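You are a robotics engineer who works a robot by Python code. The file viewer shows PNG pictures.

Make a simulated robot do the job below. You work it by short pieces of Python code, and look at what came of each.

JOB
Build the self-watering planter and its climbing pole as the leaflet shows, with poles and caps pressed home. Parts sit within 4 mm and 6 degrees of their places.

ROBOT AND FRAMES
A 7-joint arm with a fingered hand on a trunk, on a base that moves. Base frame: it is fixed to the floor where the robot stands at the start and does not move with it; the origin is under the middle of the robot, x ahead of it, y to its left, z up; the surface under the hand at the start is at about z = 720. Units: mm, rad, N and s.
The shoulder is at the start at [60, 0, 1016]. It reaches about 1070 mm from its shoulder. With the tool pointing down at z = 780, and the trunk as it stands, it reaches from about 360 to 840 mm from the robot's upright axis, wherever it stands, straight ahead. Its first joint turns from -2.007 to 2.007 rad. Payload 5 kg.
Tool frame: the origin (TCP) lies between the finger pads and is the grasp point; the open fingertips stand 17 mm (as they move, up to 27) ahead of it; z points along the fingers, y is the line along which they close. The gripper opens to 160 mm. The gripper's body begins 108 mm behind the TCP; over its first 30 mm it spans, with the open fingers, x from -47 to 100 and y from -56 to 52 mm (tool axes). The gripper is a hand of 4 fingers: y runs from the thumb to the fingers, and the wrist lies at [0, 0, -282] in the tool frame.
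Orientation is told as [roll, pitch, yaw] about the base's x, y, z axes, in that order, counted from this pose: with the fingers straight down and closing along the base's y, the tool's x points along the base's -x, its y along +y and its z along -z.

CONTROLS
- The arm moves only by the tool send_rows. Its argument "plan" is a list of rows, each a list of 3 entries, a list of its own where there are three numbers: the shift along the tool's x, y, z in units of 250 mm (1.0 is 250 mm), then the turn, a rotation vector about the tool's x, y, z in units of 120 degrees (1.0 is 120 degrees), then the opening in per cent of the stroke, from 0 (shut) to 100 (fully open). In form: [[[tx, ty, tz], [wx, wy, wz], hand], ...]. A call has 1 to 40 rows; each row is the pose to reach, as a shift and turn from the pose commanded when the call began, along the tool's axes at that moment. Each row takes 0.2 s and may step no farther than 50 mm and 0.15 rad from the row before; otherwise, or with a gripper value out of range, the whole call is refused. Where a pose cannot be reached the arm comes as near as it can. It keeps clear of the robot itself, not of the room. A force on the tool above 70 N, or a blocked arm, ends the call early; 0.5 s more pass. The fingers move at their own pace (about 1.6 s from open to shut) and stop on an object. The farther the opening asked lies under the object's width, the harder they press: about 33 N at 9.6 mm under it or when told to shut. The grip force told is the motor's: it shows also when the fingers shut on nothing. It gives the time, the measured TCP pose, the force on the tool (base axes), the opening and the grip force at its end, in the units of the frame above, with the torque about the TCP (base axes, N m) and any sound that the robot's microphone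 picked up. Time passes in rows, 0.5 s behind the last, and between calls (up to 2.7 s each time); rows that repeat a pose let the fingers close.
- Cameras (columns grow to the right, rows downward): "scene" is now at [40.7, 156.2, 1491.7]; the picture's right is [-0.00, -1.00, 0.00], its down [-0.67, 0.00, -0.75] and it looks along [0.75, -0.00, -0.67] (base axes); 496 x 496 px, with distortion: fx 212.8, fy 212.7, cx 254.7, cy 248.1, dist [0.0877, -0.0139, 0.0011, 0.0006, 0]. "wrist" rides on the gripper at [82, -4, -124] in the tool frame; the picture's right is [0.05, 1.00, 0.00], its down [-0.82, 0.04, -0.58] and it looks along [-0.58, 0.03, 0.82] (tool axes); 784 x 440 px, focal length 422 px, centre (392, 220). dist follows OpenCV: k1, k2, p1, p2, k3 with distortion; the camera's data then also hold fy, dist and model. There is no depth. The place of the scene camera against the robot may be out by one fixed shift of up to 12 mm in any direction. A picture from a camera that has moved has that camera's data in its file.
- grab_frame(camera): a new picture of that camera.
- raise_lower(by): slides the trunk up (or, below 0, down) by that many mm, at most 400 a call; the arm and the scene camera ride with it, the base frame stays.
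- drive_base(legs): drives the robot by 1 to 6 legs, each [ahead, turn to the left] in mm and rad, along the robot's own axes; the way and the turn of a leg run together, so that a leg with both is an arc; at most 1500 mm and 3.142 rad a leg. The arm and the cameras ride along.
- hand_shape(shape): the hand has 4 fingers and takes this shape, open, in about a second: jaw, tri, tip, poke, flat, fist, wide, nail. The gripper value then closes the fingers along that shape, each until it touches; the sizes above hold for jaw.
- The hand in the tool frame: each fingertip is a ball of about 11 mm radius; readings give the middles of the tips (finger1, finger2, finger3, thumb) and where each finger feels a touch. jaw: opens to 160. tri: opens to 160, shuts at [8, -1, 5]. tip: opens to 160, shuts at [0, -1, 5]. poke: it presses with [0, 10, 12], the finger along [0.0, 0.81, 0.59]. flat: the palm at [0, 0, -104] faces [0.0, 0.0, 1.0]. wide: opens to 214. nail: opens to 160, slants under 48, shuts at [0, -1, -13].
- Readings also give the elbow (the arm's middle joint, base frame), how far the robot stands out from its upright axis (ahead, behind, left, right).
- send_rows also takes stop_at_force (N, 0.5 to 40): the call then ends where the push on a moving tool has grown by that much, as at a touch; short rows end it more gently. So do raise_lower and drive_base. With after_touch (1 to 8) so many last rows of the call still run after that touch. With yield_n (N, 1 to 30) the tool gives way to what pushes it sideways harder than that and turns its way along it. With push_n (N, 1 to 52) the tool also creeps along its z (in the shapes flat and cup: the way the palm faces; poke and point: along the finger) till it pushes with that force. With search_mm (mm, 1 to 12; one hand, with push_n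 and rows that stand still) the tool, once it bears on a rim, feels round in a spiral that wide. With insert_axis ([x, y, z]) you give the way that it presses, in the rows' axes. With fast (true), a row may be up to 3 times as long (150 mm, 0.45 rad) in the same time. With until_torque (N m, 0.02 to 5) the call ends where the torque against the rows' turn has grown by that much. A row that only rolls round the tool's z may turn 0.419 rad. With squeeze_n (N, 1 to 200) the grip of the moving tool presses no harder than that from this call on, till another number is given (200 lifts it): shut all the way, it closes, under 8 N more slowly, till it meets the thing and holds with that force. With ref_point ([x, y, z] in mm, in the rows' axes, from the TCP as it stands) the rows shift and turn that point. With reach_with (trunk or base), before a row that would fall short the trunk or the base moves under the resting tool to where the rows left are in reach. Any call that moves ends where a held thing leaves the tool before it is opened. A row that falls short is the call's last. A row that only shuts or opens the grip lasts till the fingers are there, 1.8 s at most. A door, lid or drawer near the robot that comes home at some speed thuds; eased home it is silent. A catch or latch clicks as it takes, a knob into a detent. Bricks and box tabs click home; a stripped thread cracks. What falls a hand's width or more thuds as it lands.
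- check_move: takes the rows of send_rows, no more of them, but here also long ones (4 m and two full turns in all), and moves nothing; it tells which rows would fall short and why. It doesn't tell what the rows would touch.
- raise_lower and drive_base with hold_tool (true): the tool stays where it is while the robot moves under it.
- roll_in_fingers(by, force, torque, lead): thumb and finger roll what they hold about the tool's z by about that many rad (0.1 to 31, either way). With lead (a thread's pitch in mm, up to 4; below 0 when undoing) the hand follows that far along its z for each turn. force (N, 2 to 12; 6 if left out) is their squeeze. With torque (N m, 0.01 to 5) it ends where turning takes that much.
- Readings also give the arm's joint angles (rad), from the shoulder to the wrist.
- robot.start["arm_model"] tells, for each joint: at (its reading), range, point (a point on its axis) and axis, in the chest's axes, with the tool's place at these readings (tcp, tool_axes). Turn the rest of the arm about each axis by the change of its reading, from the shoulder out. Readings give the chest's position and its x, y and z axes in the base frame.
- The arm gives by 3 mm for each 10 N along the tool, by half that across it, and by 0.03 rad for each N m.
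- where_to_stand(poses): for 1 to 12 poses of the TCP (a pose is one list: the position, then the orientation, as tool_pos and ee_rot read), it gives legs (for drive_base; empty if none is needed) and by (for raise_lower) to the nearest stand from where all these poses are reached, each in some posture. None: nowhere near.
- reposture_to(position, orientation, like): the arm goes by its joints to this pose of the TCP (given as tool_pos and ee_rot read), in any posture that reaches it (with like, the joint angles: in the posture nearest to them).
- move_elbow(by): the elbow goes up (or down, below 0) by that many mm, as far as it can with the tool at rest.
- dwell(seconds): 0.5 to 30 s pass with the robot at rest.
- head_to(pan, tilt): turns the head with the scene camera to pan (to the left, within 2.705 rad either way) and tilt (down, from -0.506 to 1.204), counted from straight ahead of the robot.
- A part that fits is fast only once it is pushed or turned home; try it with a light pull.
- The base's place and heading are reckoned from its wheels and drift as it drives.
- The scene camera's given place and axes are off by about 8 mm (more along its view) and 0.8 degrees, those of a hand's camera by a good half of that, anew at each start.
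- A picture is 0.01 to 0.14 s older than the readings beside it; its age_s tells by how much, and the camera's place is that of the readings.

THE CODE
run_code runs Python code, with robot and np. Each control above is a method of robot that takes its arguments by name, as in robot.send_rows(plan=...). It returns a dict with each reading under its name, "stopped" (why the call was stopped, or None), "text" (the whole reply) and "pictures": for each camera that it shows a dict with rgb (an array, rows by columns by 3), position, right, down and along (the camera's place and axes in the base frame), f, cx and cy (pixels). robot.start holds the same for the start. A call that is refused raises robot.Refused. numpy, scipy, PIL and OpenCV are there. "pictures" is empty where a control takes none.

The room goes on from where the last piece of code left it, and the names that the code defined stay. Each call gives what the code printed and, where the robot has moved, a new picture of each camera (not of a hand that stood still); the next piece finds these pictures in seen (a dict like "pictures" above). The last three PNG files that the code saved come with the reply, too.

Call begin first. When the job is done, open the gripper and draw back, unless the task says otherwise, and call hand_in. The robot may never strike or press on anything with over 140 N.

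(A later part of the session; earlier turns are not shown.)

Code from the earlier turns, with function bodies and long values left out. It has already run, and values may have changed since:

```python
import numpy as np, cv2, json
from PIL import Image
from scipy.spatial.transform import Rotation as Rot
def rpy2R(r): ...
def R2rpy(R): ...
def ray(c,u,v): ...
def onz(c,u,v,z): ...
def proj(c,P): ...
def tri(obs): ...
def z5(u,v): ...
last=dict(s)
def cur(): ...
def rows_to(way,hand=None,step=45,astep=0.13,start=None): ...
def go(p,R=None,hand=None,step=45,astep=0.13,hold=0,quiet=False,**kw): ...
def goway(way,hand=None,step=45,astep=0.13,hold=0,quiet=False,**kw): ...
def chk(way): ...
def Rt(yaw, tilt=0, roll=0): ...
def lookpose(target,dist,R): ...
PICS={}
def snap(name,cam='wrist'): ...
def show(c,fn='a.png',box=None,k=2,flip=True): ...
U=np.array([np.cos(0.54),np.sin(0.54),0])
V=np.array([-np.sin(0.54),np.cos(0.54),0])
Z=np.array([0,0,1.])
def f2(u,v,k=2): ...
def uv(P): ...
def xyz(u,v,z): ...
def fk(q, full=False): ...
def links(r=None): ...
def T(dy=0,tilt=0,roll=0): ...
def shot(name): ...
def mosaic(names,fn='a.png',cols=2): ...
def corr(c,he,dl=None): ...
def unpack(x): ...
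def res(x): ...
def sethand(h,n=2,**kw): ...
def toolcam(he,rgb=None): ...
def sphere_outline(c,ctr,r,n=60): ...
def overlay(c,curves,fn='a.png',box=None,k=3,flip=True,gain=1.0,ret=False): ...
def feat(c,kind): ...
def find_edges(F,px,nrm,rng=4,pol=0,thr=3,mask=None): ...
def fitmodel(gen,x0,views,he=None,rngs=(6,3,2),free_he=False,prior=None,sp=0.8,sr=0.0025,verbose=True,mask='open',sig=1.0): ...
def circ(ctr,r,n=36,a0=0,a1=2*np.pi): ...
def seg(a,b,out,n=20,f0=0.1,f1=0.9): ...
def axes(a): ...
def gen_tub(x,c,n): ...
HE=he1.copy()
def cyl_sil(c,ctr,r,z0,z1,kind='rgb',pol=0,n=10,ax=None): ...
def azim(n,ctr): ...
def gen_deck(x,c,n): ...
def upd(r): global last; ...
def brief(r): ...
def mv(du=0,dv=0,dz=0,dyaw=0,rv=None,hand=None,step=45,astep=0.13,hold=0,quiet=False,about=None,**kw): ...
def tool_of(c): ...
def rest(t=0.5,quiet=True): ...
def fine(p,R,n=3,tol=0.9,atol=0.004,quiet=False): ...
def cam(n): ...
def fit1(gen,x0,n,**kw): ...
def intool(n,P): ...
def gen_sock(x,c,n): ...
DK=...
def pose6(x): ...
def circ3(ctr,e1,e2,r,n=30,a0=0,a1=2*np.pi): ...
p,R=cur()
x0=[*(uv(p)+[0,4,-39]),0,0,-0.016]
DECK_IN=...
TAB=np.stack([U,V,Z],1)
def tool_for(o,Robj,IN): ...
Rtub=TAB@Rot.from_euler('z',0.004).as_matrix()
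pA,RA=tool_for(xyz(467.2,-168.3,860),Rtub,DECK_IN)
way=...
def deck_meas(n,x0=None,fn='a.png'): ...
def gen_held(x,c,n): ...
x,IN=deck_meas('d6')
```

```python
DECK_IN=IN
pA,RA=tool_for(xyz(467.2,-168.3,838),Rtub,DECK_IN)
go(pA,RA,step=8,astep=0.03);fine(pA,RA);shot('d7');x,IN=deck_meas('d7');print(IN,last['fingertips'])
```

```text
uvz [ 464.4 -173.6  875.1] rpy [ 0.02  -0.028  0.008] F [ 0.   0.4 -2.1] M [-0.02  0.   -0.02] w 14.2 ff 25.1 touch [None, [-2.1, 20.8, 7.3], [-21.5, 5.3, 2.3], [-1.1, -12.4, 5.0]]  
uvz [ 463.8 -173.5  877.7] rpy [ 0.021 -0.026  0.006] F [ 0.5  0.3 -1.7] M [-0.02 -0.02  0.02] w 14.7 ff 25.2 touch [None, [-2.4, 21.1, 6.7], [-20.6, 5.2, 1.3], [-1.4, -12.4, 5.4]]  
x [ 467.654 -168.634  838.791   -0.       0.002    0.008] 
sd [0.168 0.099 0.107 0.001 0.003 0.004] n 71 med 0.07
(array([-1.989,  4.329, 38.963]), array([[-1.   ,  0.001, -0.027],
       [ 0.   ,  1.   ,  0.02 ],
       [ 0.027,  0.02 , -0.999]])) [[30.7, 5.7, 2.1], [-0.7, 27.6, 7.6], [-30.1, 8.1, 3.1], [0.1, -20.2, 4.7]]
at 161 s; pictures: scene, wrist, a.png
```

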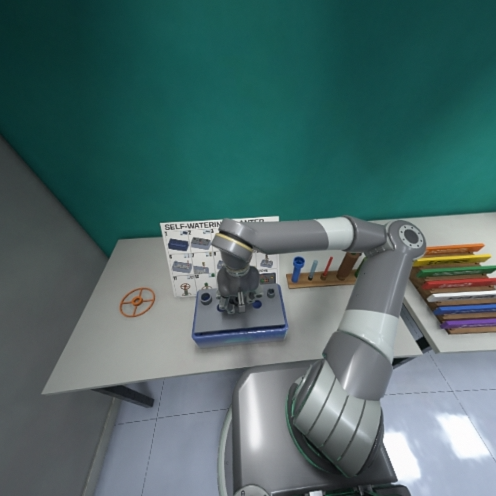

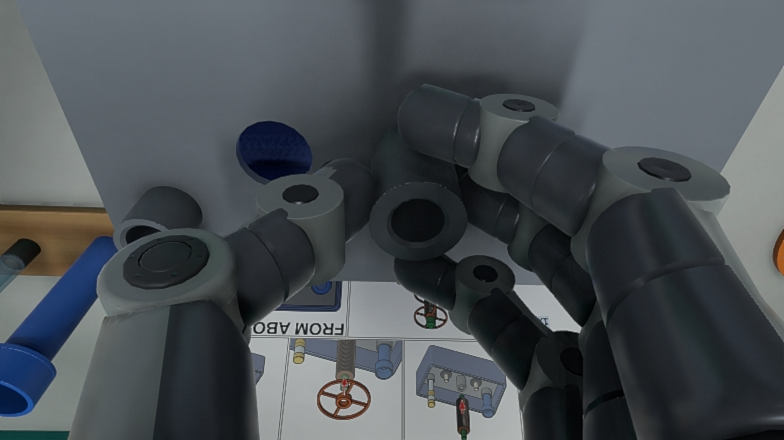

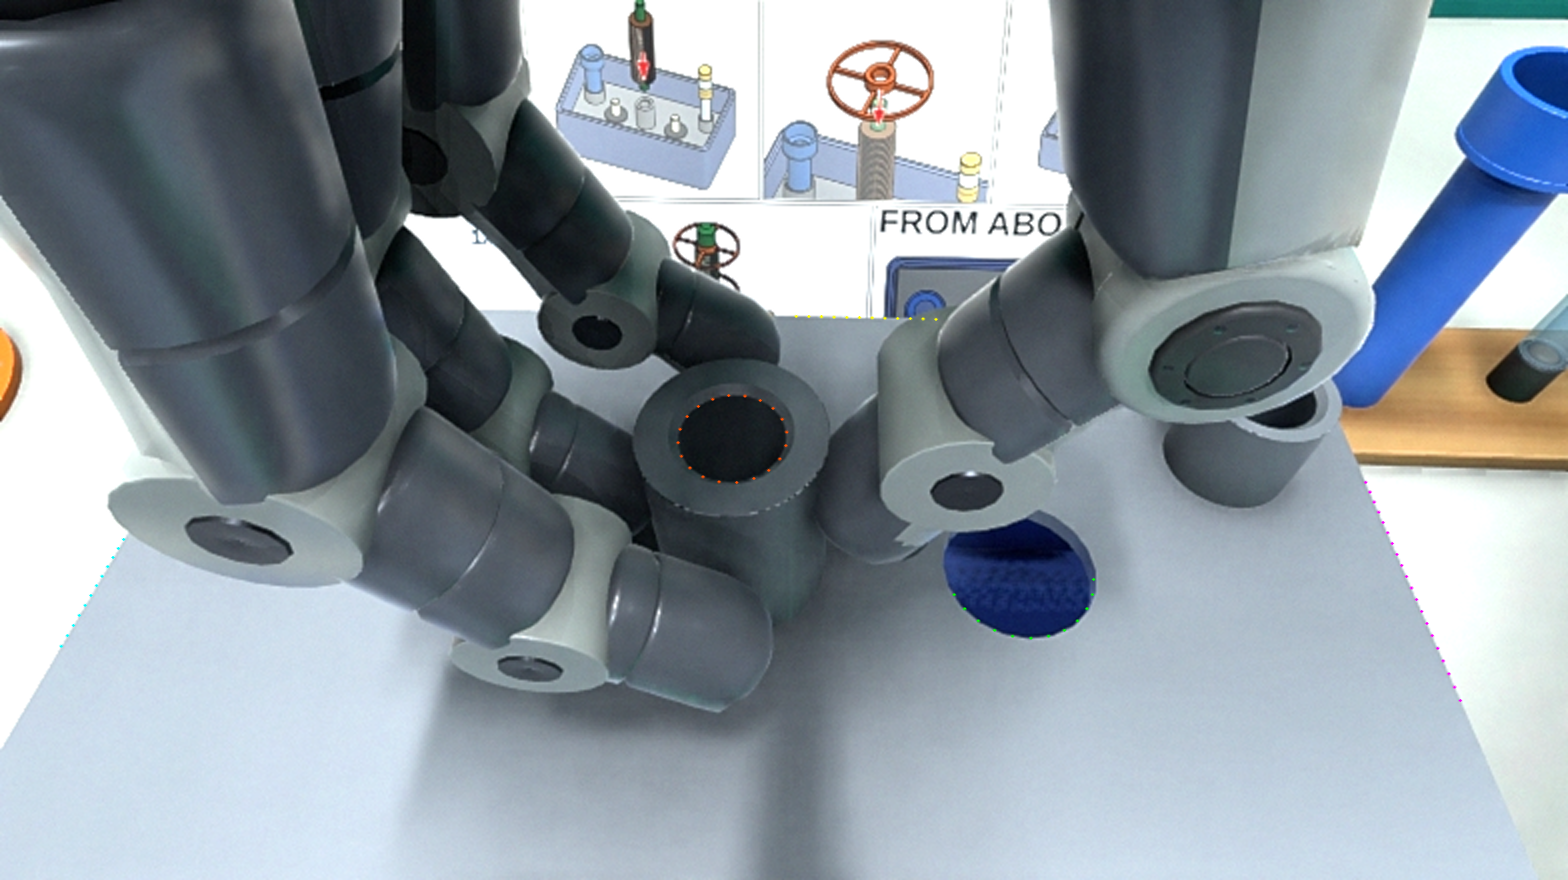

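```python
DECK_IN=IN
mv(dz=-30,dyaw=-0.002,step=3,stop_at_force=3);rest(quiet=False);shot('d8');x,IN=deck_meas('d8');print(IN)
```

```text
uvz [ 465.2 -173.   847.7] rpy [ 0.021 -0.026  0.006] F [ 0.6 -1.1 -3.1] M [-0.03  0.02  0.01] w 14.6 ff 25.1 touch [None, [-2.1, 21.5, 6.8], [-21.5, 6.4, 1.3], [-2.3, -12.5, 5.1]]  
uvz [ 465.2 -173.   847.7] rpy [ 0.021 -0.026  0.006] F [-0.4 -0.5 -2.2] M [-0.04 -0.01  0.02] w 14.6 ff 24.4 touch [None, [-2.2, 20.8, 7.5], [-21.5, 6.2, 1.6], [-1.8, -11.4, 5.1]]  
x [ 466.4   -169.688  810.215   -0.       0.004    0.01 ] 
sd [0.234 0.11  0.112 0.001 0.005 0.004] n 64 med 0.09
(array([-1.8  ,  4.299, 38.81 ]), array([[-1.   ,  0.002, -0.03 ],
       [ 0.002,  1.   ,  0.02 ],
       [ 0.03 ,  0.02 , -0.999]]))
at 164 s; pictures: scene, wrist, a.png
```

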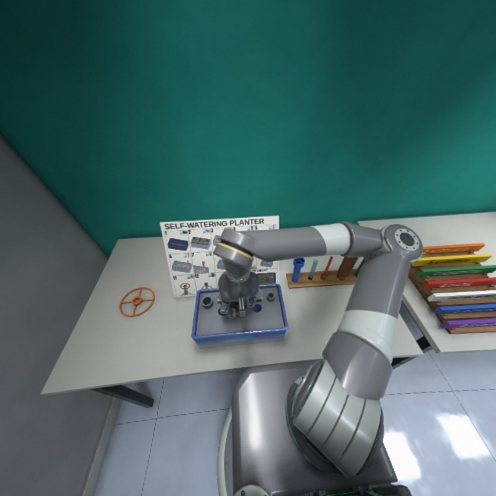

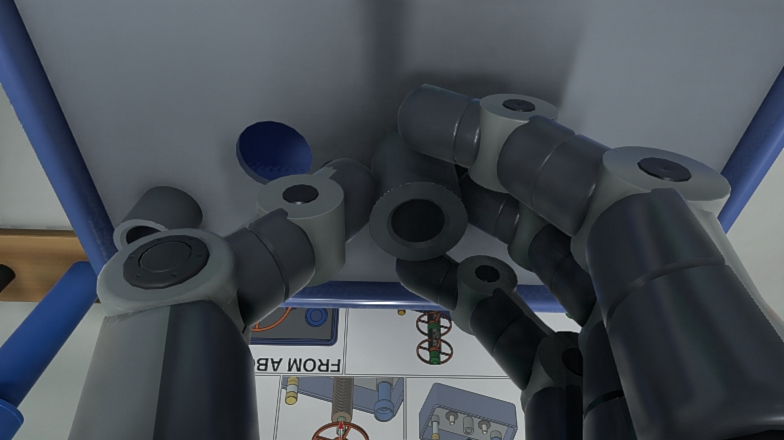

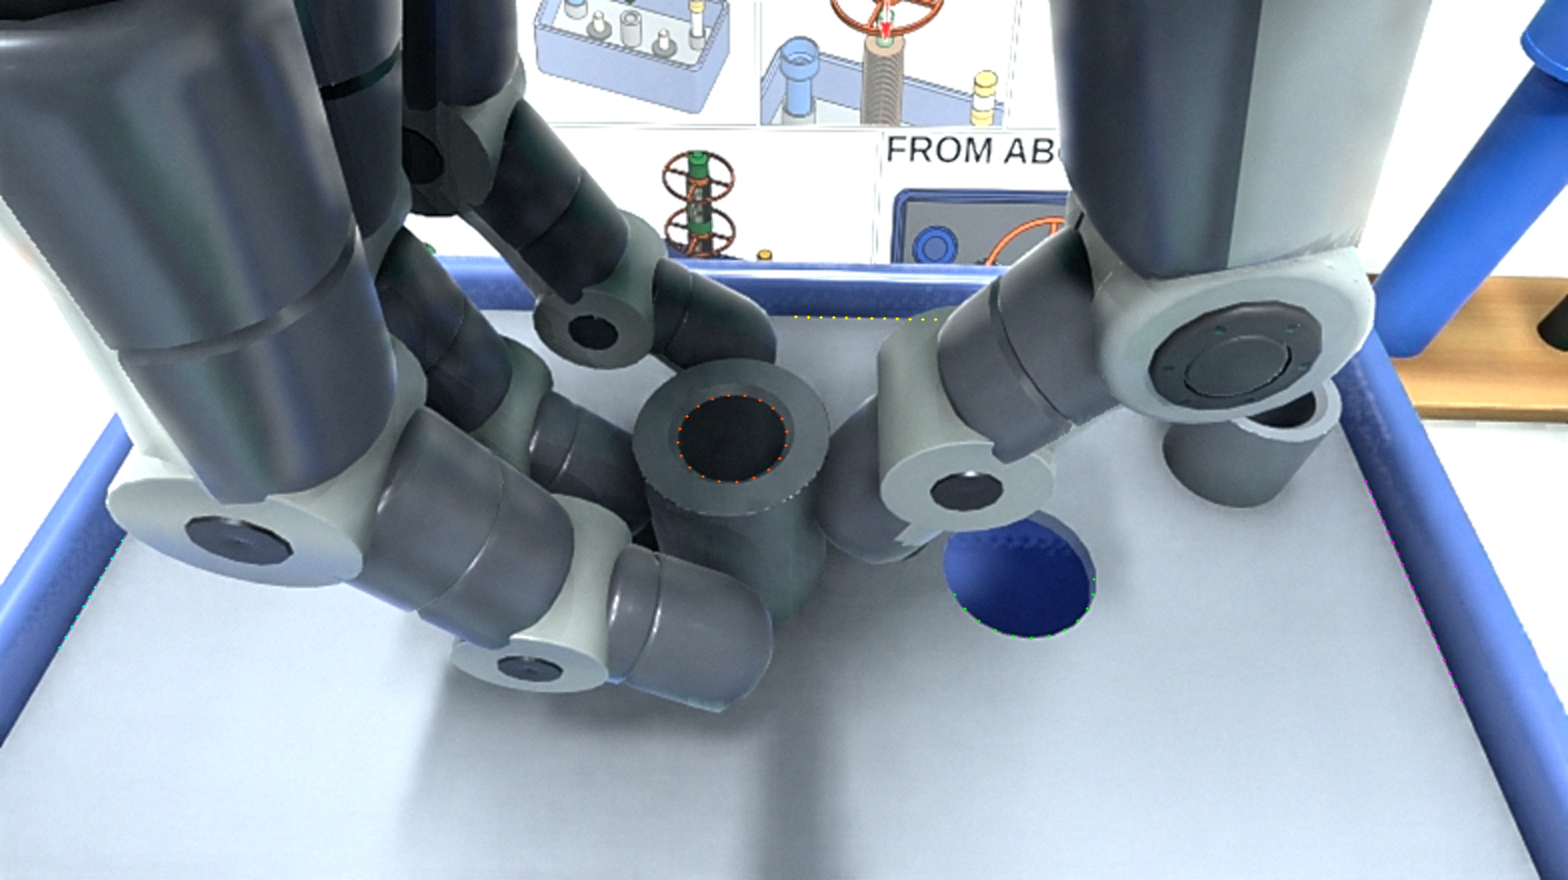

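```python
mv(dz=-62,step=2.5,stop_at_force=4);rest(quiet=False);shot('d9');x,IN=deck_meas('d9');print(IN,links())
```

```text
uvz [ 463.9 -171.7  804. ] rpy [ 0.021 -0.026  0.006] F [-0.7 -1.  -1.5] M [0.03 0.02 0.01] w 14.6 ff 24.9 touch [None, [-1.8, 20.8, 6.8], [-21.2, 6.1, 3.9], [-1.7, -12.4, 5.3]]  STOP stopped in row 20: the force on the tool changed by as much as was asked; the commanded pose now lies on the r
uvz [ 463.9 -171.7  804. ] rpy [ 0.023 -0.027  0.005] F [-0.3 -0.7 -0.8] M [ 0.01  0.03 -0.02] w 14.6 ff 25.2 touch [None, [-1.6, 21.4, 6.8], [-21.6, 5.7, 2.6], [-1.1, -12.2, 4.9]]  
x [ 467.006 -166.371  765.453    0.003   -0.       0.009] 
sd [0.231 0.105 0.112 0.001 0.005 0.004] n 64 med 0.05
(array([-2.055,  4.448, 38.702]), array([[-1.   ,  0.002, -0.027],
       [ 0.001,  1.   ,  0.02 ],
       [ 0.027,  0.02 , -0.999]])) [array([ 176.526, -334.345, 1014.894]), array([ 483.977, -570.786, 1043.56 ]), array([ 456.618, -178.891, 1086.173]), array([ 464.373, -172.82 ,  804.646])]
at 169 s; pictures: scene, wrist, a.png
```

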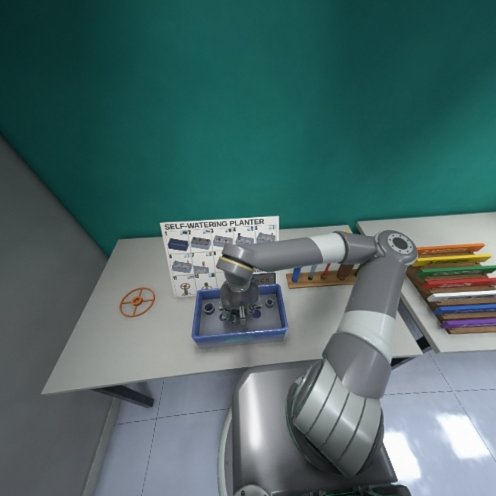

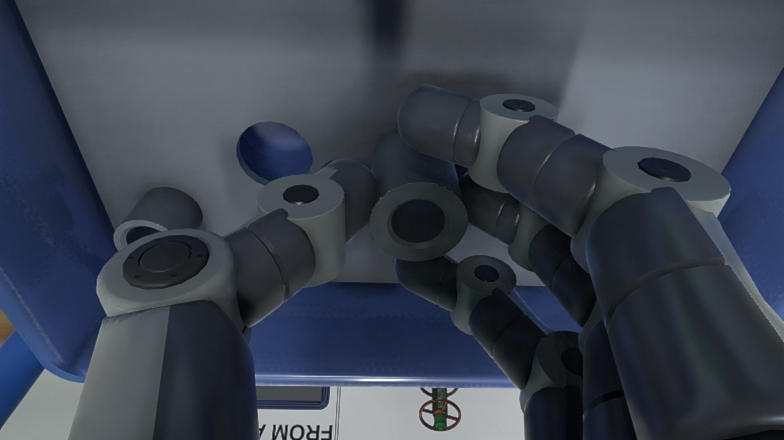

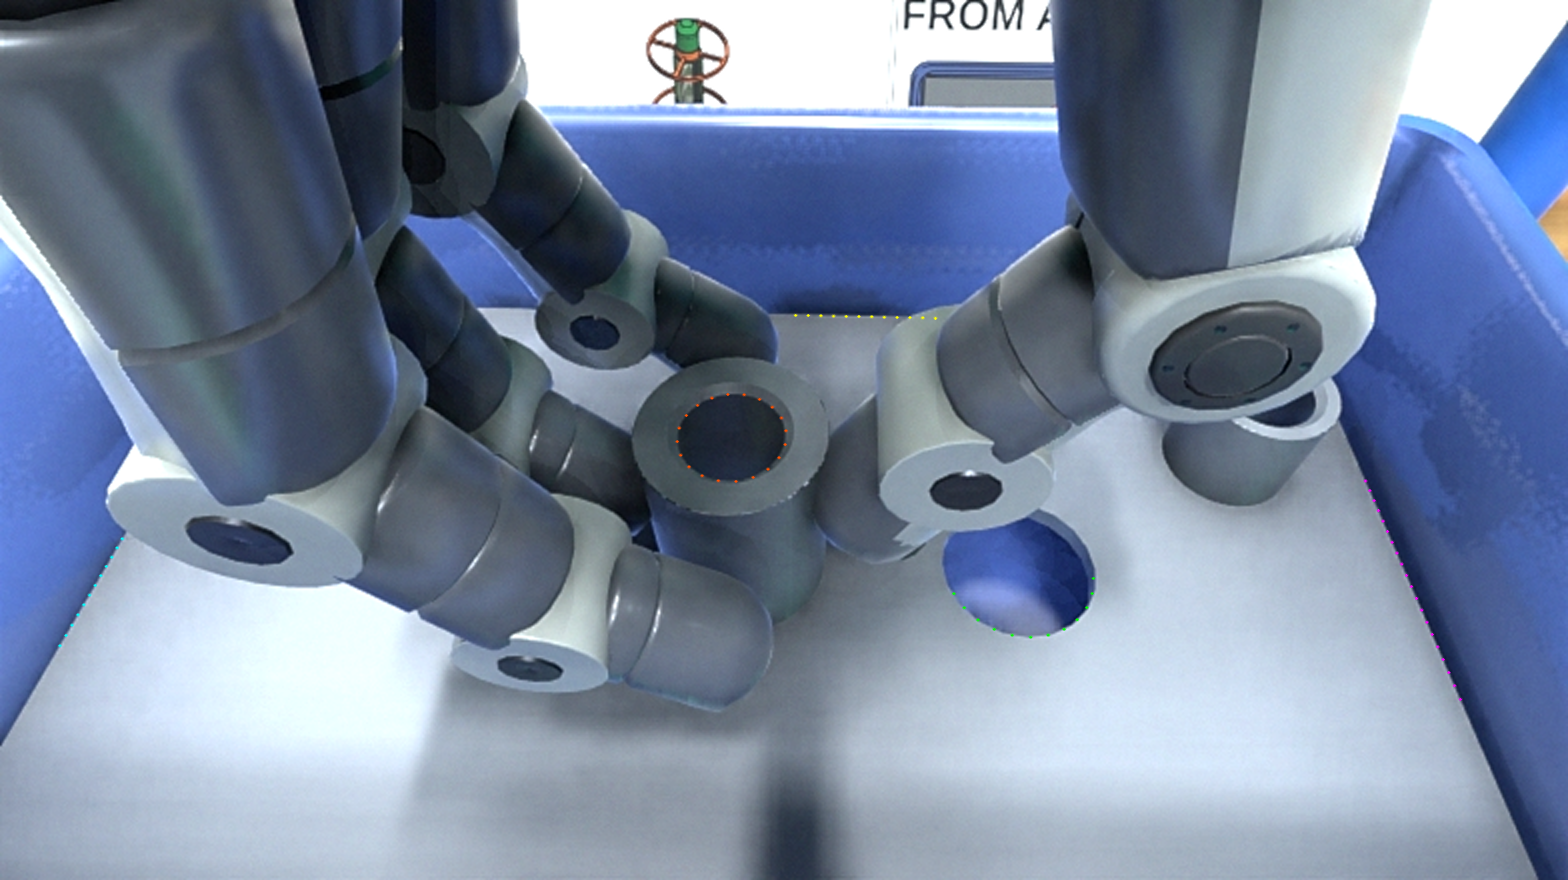

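```python
mv(dz=-2.5,step=1,hold=2)
mv(dz=1.5,dv=1.0,hand=14,hold=2);
mv(dv=1.5,hand=34,hold=3);print(last['fingertips'])
mv(dz=60,step=15);go(xyz(440,-168,930),T(0,-0.1),hand=100,hold=2);rest();shot('e1');show(PICS['e1'])
```

```text
uvz [ 464.  -172.2  803.5] rpy [ 0.023 -0.029  0.005] F [-1.3 -1.1  6.3] M [ 0.08 -0.    0.05] w 14.6 ff 25.0 touch [None, [-3.0, 21.4, 6.9], [-20.5, 6.2, 3.2], [-1.8, -12.0, 4.9]]  
uvz [ 464.8 -171.4  802.8] rpy [ 0.02  -0.026  0.007] F [-0.3  0.1 -1.1] M [ 0.   -0.01  0.  ] w 22.8 ff 0.1   
uvz [ 464.5 -171.1  802.8] rpy [ 0.02  -0.026  0.007] F [ 1.1  0.1 -0.4] M [0.01 0.01 0.01] w 54.6 ff 0.1   
[[29.4, 37.2, 6.8], [-0.2, 38.2, 6.8], [-29.6, 37.3, 6.1], [-0.2, -39.7, 4.5]]
uvz [ 464.3 -167.8  862.9] rpy [ 0.023 -0.028  0.006] F [-0.6  0.2  1.1] M [ 0.02 -0.04 -0.01] w 54.6 ff 0.0   
uvz [ 440.2 -169.2  929.8] rpy [-0.004  0.108  0.001] F [ 0.2  0.1 -0.7] M [0. 0. 0.] w 159.0 ff 0.1
at 175 s; pictures: scene, wrist, a.png
```

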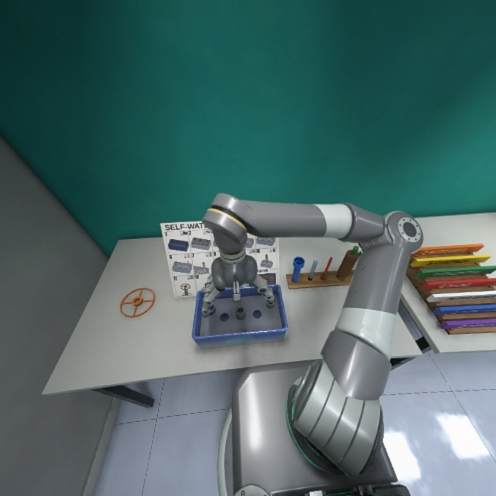

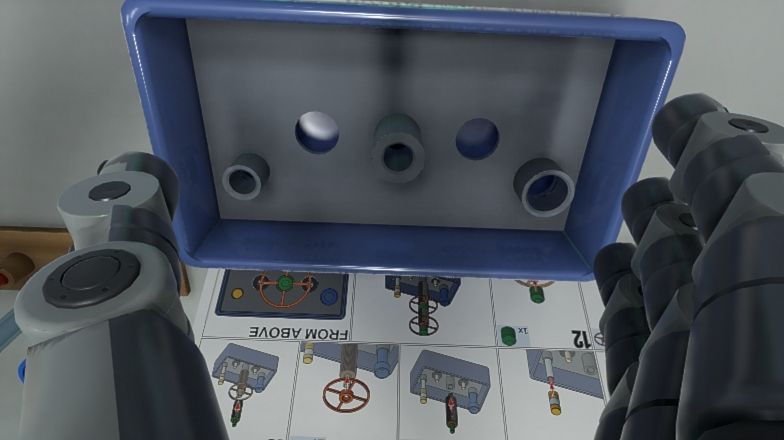

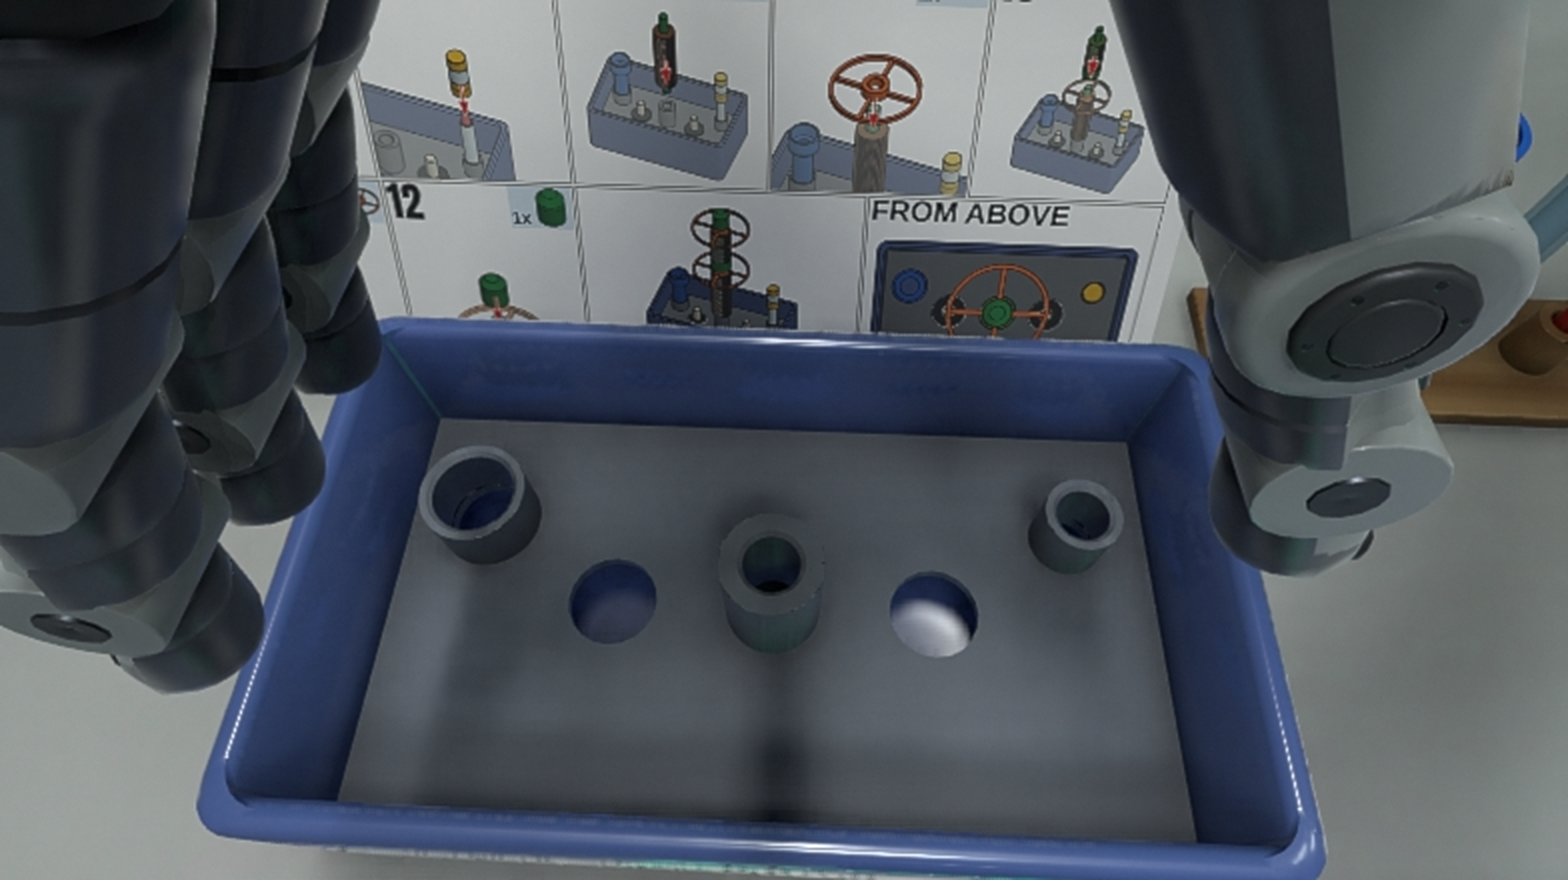

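```python
go(xyz(467,-110,930),T(-np.pi/2,-0.05),hold=2);rest();shot('e2');print(last['joint angles'],links())
go(xyz(467,-180,900),T(-np.pi/2,0.0),hold=2);rest();shot('e3')
def gen_deck2(x,c,n):
    o=xyz(*x[:3]);e1,e2=axes(x[3]);res=[]
    res.append((*circ(o+Z*DK['cz'],DK['cr'],20),'gray',1))
    for k in ('big','small'):
        a,b,z,r=DK[k];res.append((*circ(o+e1*a+e2*b+Z*z,r,20),'gray',1))
    for sg in (1,-1):
        az=azim(n,xyz(467,-168+58*sg,0))
        res.append((*circ(o+e2*sg*DK['h'],DK['hr'],12,az-1.3,az+1.3),'rgb',0))
    return res
xk,_,dlk=fitmodel(gen_deck2,[467,-168,765,0.005],['e1','e2','e3'],rngs=(6,3,2))
print(np.array(list(dlk.values())))
Image.fromarray(np.vstack([overlay(corr(PICS[n],HE,dlk[n]),[g[0] for g in gen_deck2(xk,None,n)],box=(150,0,650,300),k=2,gain=1.6,ret=True) for n in ('e2','e3')])).save('a.png')
go(xyz(480,-250,1050),T(-np.pi/2));print(links())
go(xyz(720,-600,1050),T(-np.pi));print(links())
```

```text
uvz [ 467.3 -111.5  931.3] rpy [-0.002  0.051 -1.571] F [1.  0.2 0.5] M [ 0.04 -0.   -0.01] w 159.8 ff 0.1   
[0.525, 1.48, 2.086, 2.25, -2.047, 2.349, 0.96] [array([ 176.509, -334.566, 1015.194]), array([ 529.086, -489.421, 1069.591]), array([ 466.327, -126.32 , 1212.287]), array([ 466.149, -111.53 ,  930.976])]
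uvz [ 468.5 -179.7  898.6] rpy [-0.     0.005 -1.575] F [-0.1  0.2 -0.6] M [-0.05 -0.04 -0.01] w 159.8 ff 0.1   
x [ 467.62  -168.718  764.587    0.01 ] 
sd [0.507 0.518 0.629 0.002] n 200 med 0.19
[[ 1.09   0.303  0.411 -0.    -0.002  0.001]
 [-0.443 -0.252 -0.195 -0.     0.    -0.001]
 [-0.647 -0.05  -0.215 -0.     0.001 -0.001]]
uvz [ 482.4 -249.9 1049.5] rpy [ 0.003 -0.002 -1.566] F [-0.   0.6 -0.1] M [-0.01  0.03  0.  ] w 159.8 ff 0.0   
[array([ 176.094, -334.665, 1017.67 ]), array([ 397.533, -607.476, 1184.352]), array([ 480.85 , -250.131, 1330.996]), array([ 481.248, -250.688, 1049.297])]
uvz [ 711.8 -600.6 1050.5] rpy [ 0.001 -0.008  3.136] F [-0.5  0.4 -0.2] M [-0.   -0.02  0.02] w 159.8 ff 0.1   
[array([ 176.146, -334.589, 1019.112]), array([ 342.77 , -632.682, 1205.191]), array([ 715.168, -601.332, 1333.566]), array([ 713.044, -601.201, 1051.874])]
at 184 s; pictures: scene, wrist, a.png
```

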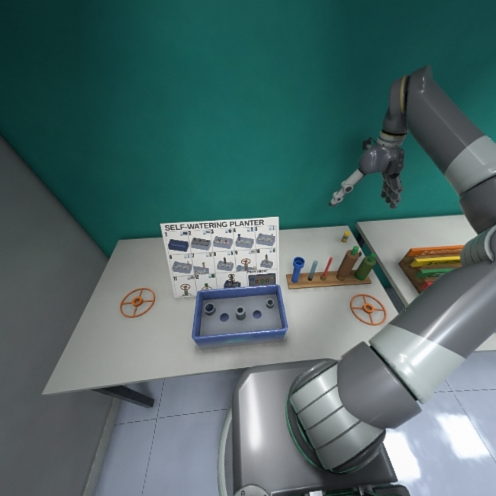

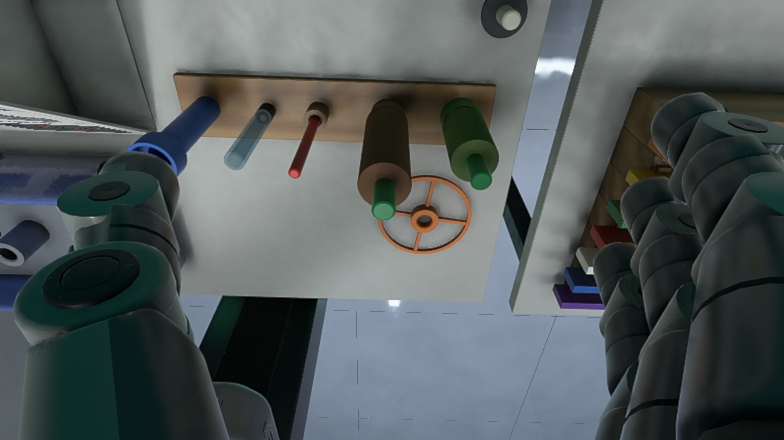

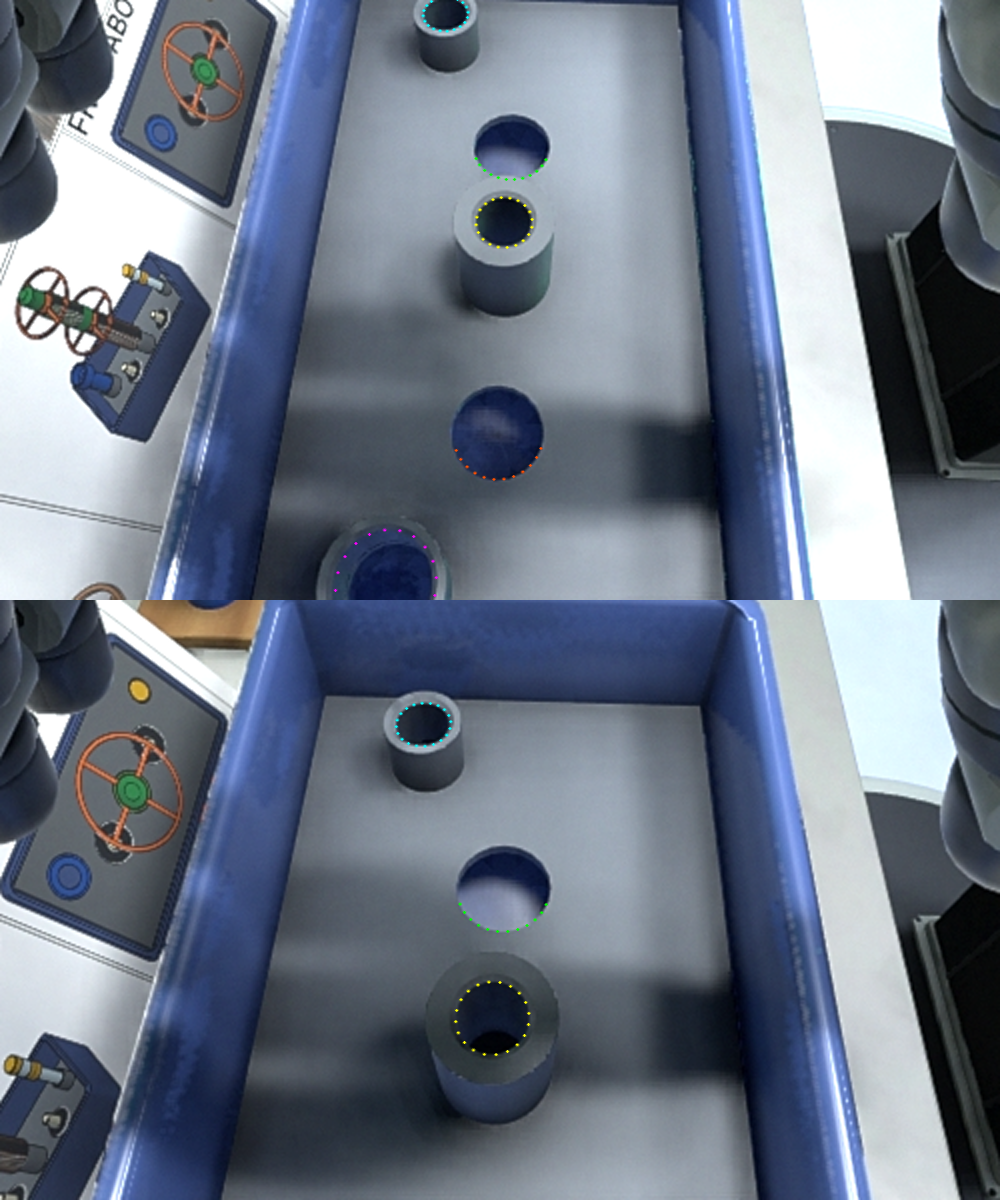

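```python
r=upd(robot.move_elbow(by=200));brief(r);print(links(),r['joint angles'])
go(xyz(745,-696,990),T(-np.pi));
go(xyz(740,-696,900),T(-np.pi),hand=40,step=25,hold=2);rest();shot('w1');print(links())
def gen_wick(x,c,n):
    u,v,zt,rs,zf,rf,rb=x;b=xyz(u,v,0);res=[]
    az=azim(n,b)
    res.append((*circ(b+Z*zf,rf,24,az+0.7,az+2*np.pi-0.7),'gray',1))
    res+=cyl_sil(c,b,rs,zf+2,zf+10,'gray',-1,5)
    res.append((*circ(b+Z*zf,rs,8,az-1.2,az+1.2),'gray',-1))
    res.append((*circ(b+Z*zt,rs-0.3,8,az+np.pi-1.2,az+np.pi+1.2),'rgb',0))
    d=PICS[n]['position']-b
    if np.hypot(d[0],d[1])/(d[2]-720)>0.3: res.append((*circ(b+Z*721,rb,10,az-1.0,az+1.0),'gray',1))
    return res
WV=['c1','c2','c3','c4','c5','c6','c7','c8','c9']
xw,_,dlw=fitmodel(gen_wick,[726.2,-696.1,781,7,753,21,14],WV,rngs=(4,3,2))
def crop_at(c,P,curves,half=45,k=5,gain=1.4):
    px=proj(c,P)[0];x0=int(np.clip(px[0]-half,0,784-2*half));y0=int(np.clip(px[1]-half,0,440-2*half))
    return overlay(c,curves,box=(x0,y0,x0+2*half,y0+2*half),k=k,gain=gain,ret=True)
def sheet(gen,x,views,P,dl=None,half=45,k=5,cols=3,fn='a.png',gain=1.4):
    ims=[]
    for n in views:
        c=corr(PICS[n],HE,None if dl is None else dl.get(n));ims.append(crop_at(c,P,[g[0] for g in gen(x,c,n)],half,k,gain))
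    while len(ims)%cols: ims.append(np.zeros_like(ims[0]))
    Image.fromarray(np.vstack([np.hstack(ims[i:i+cols]) for i in range(0,len(ims),cols)])).save(fn)
sheet(gen_wick,xw,['c3','c5','w1'],xyz(726,-696,750),dlw,half=60,k=4)
```

```text
uvz [ 713.5 -600.4 1050.5] rpy [ 0.002 -0.006  3.14 ] F [-0.9 -0.2  0.4] M [ 0.    0.   -0.01] w 159.8 ff 0.1   
[array([ 176.419, -333.356, 1020.188]), array([ 344.275, -460.965, 1346.966]), array([ 714.288, -598.912, 1332.958]), array([ 713.108, -599.631, 1051.261])] [0.745, 0.478, 0.401, 1.262, -0.717, 1.731, 0.705]
uvz [ 744.3 -695.5  989.6] rpy [0.001 0.005 3.14 ] F [-0.   0.1 -0.1] M [-0.02 -0.03  0.05] w 159.8 ff 0.1   
uvz [ 742.7 -697.4  900.4] rpy [-0.004 -0.001  3.139] F [0.3 0.1 0.1] M [ 0.02  0.01 -0.03] w 81.1 ff 0.0   
[array([ 176.354, -333.66 , 1020.194]), array([ 397.428, -526.997, 1275.124]), array([ 741.571, -697.919, 1182.898]), array([ 741.535, -696.594,  901.202])]
x [ 726.996 -697.448  780.017    7.959  750.421   21.075   14.543] 
sd [0.411 0.495 0.82  0.103 0.849 0.1   0.463] n 503 med 0.16
at 190 s; pictures: scene, wrist, a.png
```

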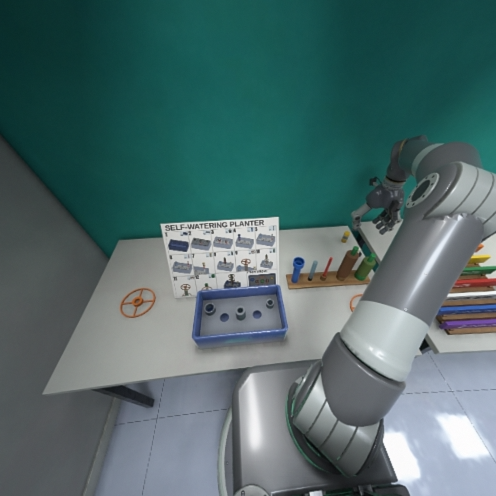

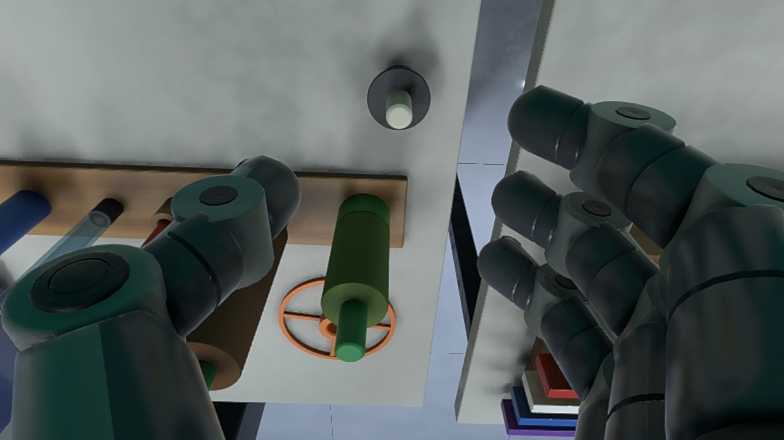

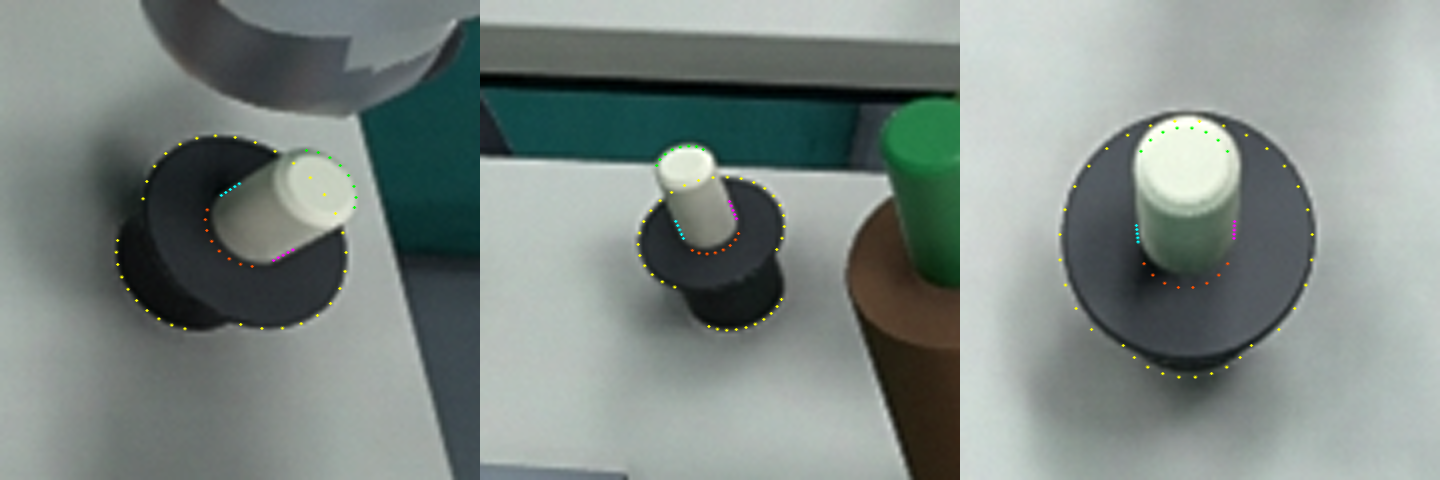

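```python
def axis_of(x): 
    a=U*x[3]+V*x[4]+Z;return a/np.linalg.norm(a)
def mkgen(feats,fixed_tilt=False):
    # feats: ('c',z,r,a0,a1,kind,pol,n) arcs measured from the direction to the camera ; ('s',z0,z1,r,kind,pol,n,sides)
    def gen(x,c,n):
        o=xyz(*x[:3]);ax=Z if len(x)==3 else axis_of(x);res=[]
        d=c['position']-o;d=d-ax*(d@ax);d/=np.linalg.norm(d);e2=np.cross(ax,d)
        for f in feats:
            if f[0]=='c': res.append((*circ3(o+ax*f[1],d,e2,f[2],f[7],f[3],f[4]),f[5],f[6]))
            else: 
                ss=cyl_sil(c,o,f[3],f[1],f[2],f[4],f[5],f[6],ax)
                res+=[ss[i] for i in (f[7] if len(f)>7 else (0,1))]
        return res
    return gen
pi=np.pi
# origin: top of the stem
WICK=mkgen([('c',-30.5,21.07,-1.2,1.2,'gray',1,14),('c',-29,21.07,1.3,2.1,'gray',1,6),('c',-29,21.07,-2.1,-1.3,'gray',1,6),('s',-26,-14,7.96,'gray',-1,6),('c',-28.4,7.96,-1.1,1.1,'gray',-1,8),('c',-0.4,7.7,pi-1.2,pi+1.2,'rgb',0,10),('c',-59.8,14.1,-0.9,0.9,'gray',1,8)])
go(xyz(726.5,-697.4,815),T(-pi),hand=24,step=20);fine(xyz(726.5,-697.4,815),T(-pi));shot('w2')
x=fit1(WICK,[727,-697.4,780.5],'w2',rngs=(8,4,2),prior=lambda x:(x[2]-780.5)/1.0);print(intool('w2',xyz(*x)))
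sheet(WICK,x,['w2'],xyz(*x)-Z*25,half=90,k=5,cols=1)
```

```text
uvz [ 726.2 -699.6  816.8] rpy [ 0.004 -0.003  3.137] F [-0.4 -1.3  0. ] M [ 0.02 -0.03  0.01] w 38.6 ff 0.0   
uvz [ 727.  -698.5  814. ] rpy [-0.001  0.004 -3.139] F [ 1.1 -0.3  0.2] M [-0.01 -0.03  0.01] w 38.6 ff 0.1   
x [ 726.432 -697.899  780.967] 
sd [0.328 0.105 0.661] n 60 med 0.28
[ 0.827 -0.643 32.889]
at 196 s; pictures: scene, wrist, a.png
```

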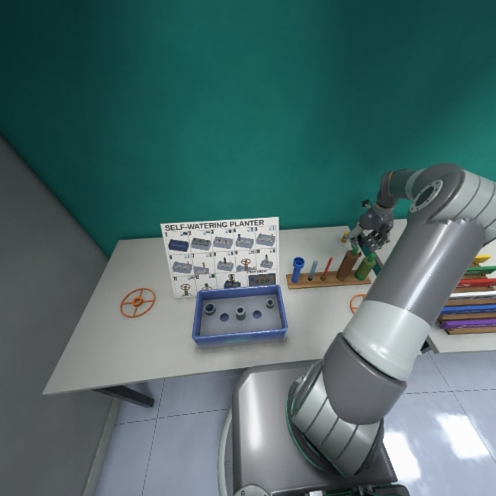

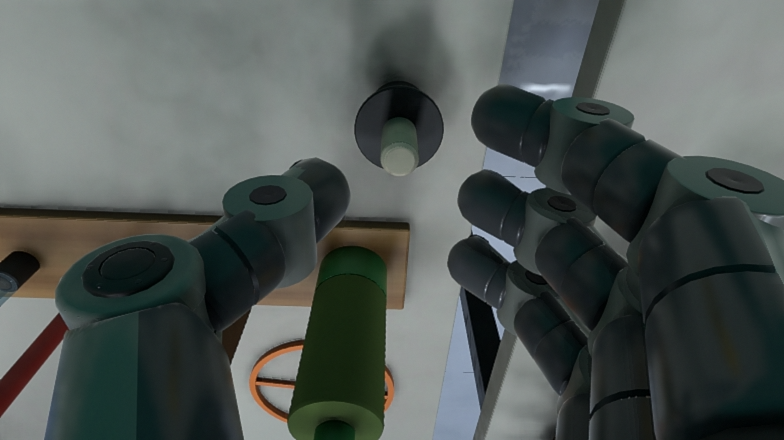

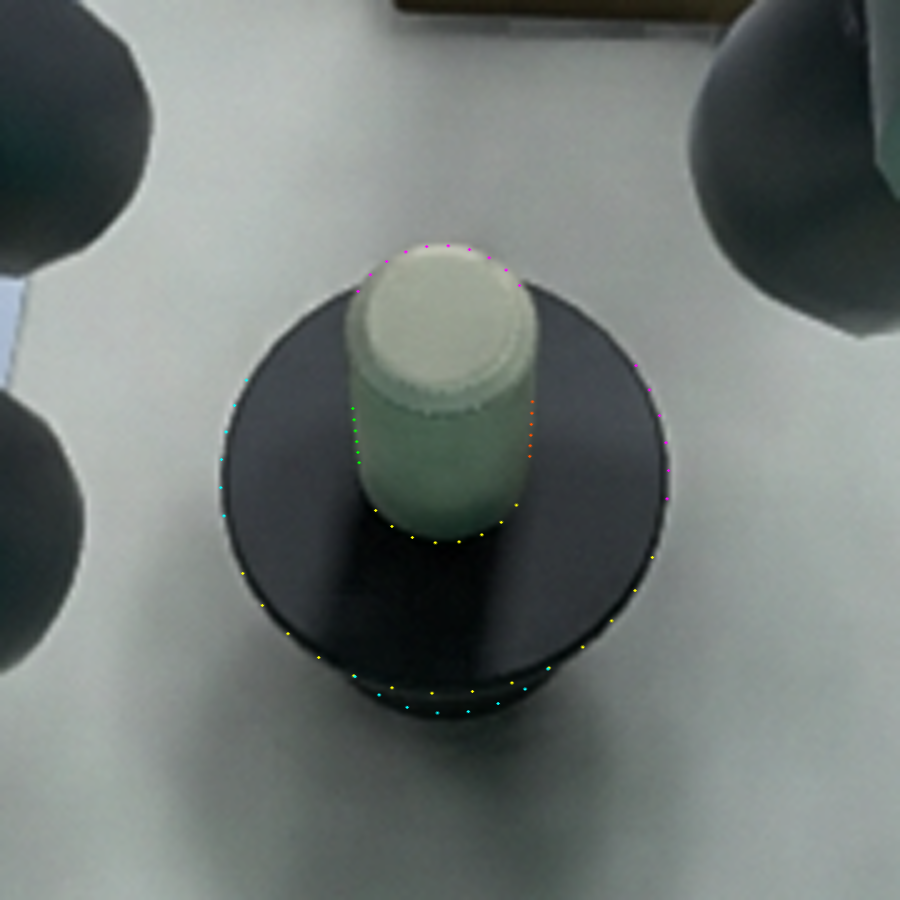

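```python
def gen_wick2(y,c,n):
    return mkgen([('c',y[3],y[4],-1.2,-0.55,'gray',1,6),('c',y[3],y[4],0.55,1.2,'gray',1,6),('c',y[3]+2.5,y[4],1.7,2.3,'gray',1,6),('c',y[3]+2.5,y[4],-2.3,-1.7,'gray',1,6),('s',-26,-14,7.96,'gray',-1,6),('c',y[5],7.96,-1.1,1.1,'gray',-1,8),('c',y[6],7.7,pi-1.0,pi+1.0,'rgb',0,10),('c',-59.8,y[7],-0.5,0.5,'gray',1,8)])(y[:3],c,n)
y,_,_=fitmodel(gen_wick2,[726.4,-697.9,780.5,-31,21.07,-28.4,-0.4,14.5],['w2','w1','c3','c5','c4','c2'],rngs=(3,2),mask=None)
WICK=mkgen([('c',y[3],y[4],-1.2,-0.55,'gray',1,6),('c',y[3],y[4],0.55,1.2,'gray',1,6),('s',-26,-16,7.96,'gray',-1,6),('c',y[5],7.96,-1.1,1.1,'gray',-1,8),('c',y[6],7.7,pi-1.0,pi+1.0,'rgb',0,10),('c',-59.8,y[7],-0.6,0.6,'gray',1,8)]);WY=y.copy()
mv(dz=-38.5,dv=0.3,step=5,stop_at_force=4,hold=1);rest(quiet=False);shot('w3')
r=sethand(0,n=3,squeeze_n=8);brief(r);print(r['fingertips'])
mv(dz=20,step=5,hold=2);rest(1.0,quiet=False);print(last['fingertips']);shot('w4')
mosaic(['w3','w4'])
```

```text
x [ 726.606 -697.089  783.792  -33.724   20.861  -28.557   -2.278   15.263] 
sd [0.448 0.497 1.241 0.99  0.102 0.96  0.966 0.409] n 356 med 0.15
uvz [ 726.9 -697.4  776.9] rpy [-0.001  0.004 -3.139] F [ 0.5  0.4 -0.6] M [ 0.01  0.03 -0.02] w 38.6 ff 0.1   
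uvz [ 726.8 -697.3  777.1] rpy [-0.001  0.004 -3.139] F [-0.1 -0.4 -0.5] M [-0.03 -0.04 -0.01] w 38.6 ff 0.1   
uvz [ 726.8 -697.4  777.2] rpy [-0.001  0.004 -3.139] F [-0.7 -0.8  0. ] M [-0.02  0.   -0.01] w 6.4 ff 8.3 touch [None, [0.1, 12.1, 5.7], None, [0.0, -3.7, 4.6]]  
[[30.0, 4.0, 5.4], [0.4, 19.6, 7.6], [-30.1, 7.3, 4.7], [0.1, -14.9, 3.5]]
uvz [ 727.2 -695.8  797.4] rpy [-0.001  0.004 -3.139] F [ 0.5  0.4 -0.7] M [ 0.02 -0.    0.02] w 5.9 ff 8.5 touch [None, [0.0, 12.0, 5.7], None, [-0.4, -4.7, 3.4]]  
uvz [ 727.2 -695.8  797.2] rpy [-0.001  0.004 -3.139] F [ 0.4 -0.6  0.5] M [-0.01  0.03  0.  ] w 5.5 ff 8.1 touch [None, [0.2, 10.7, 6.0], None, [0.6, -4.8, 3.8]]  
[[29.9, 4.2, 4.8], [-0.3, 19.7, 6.2], [-30.1, 7.3, 4.7], [0.2, -15.1, 4.1]]
at 203 s; pictures: scene, wrist, a.png
```

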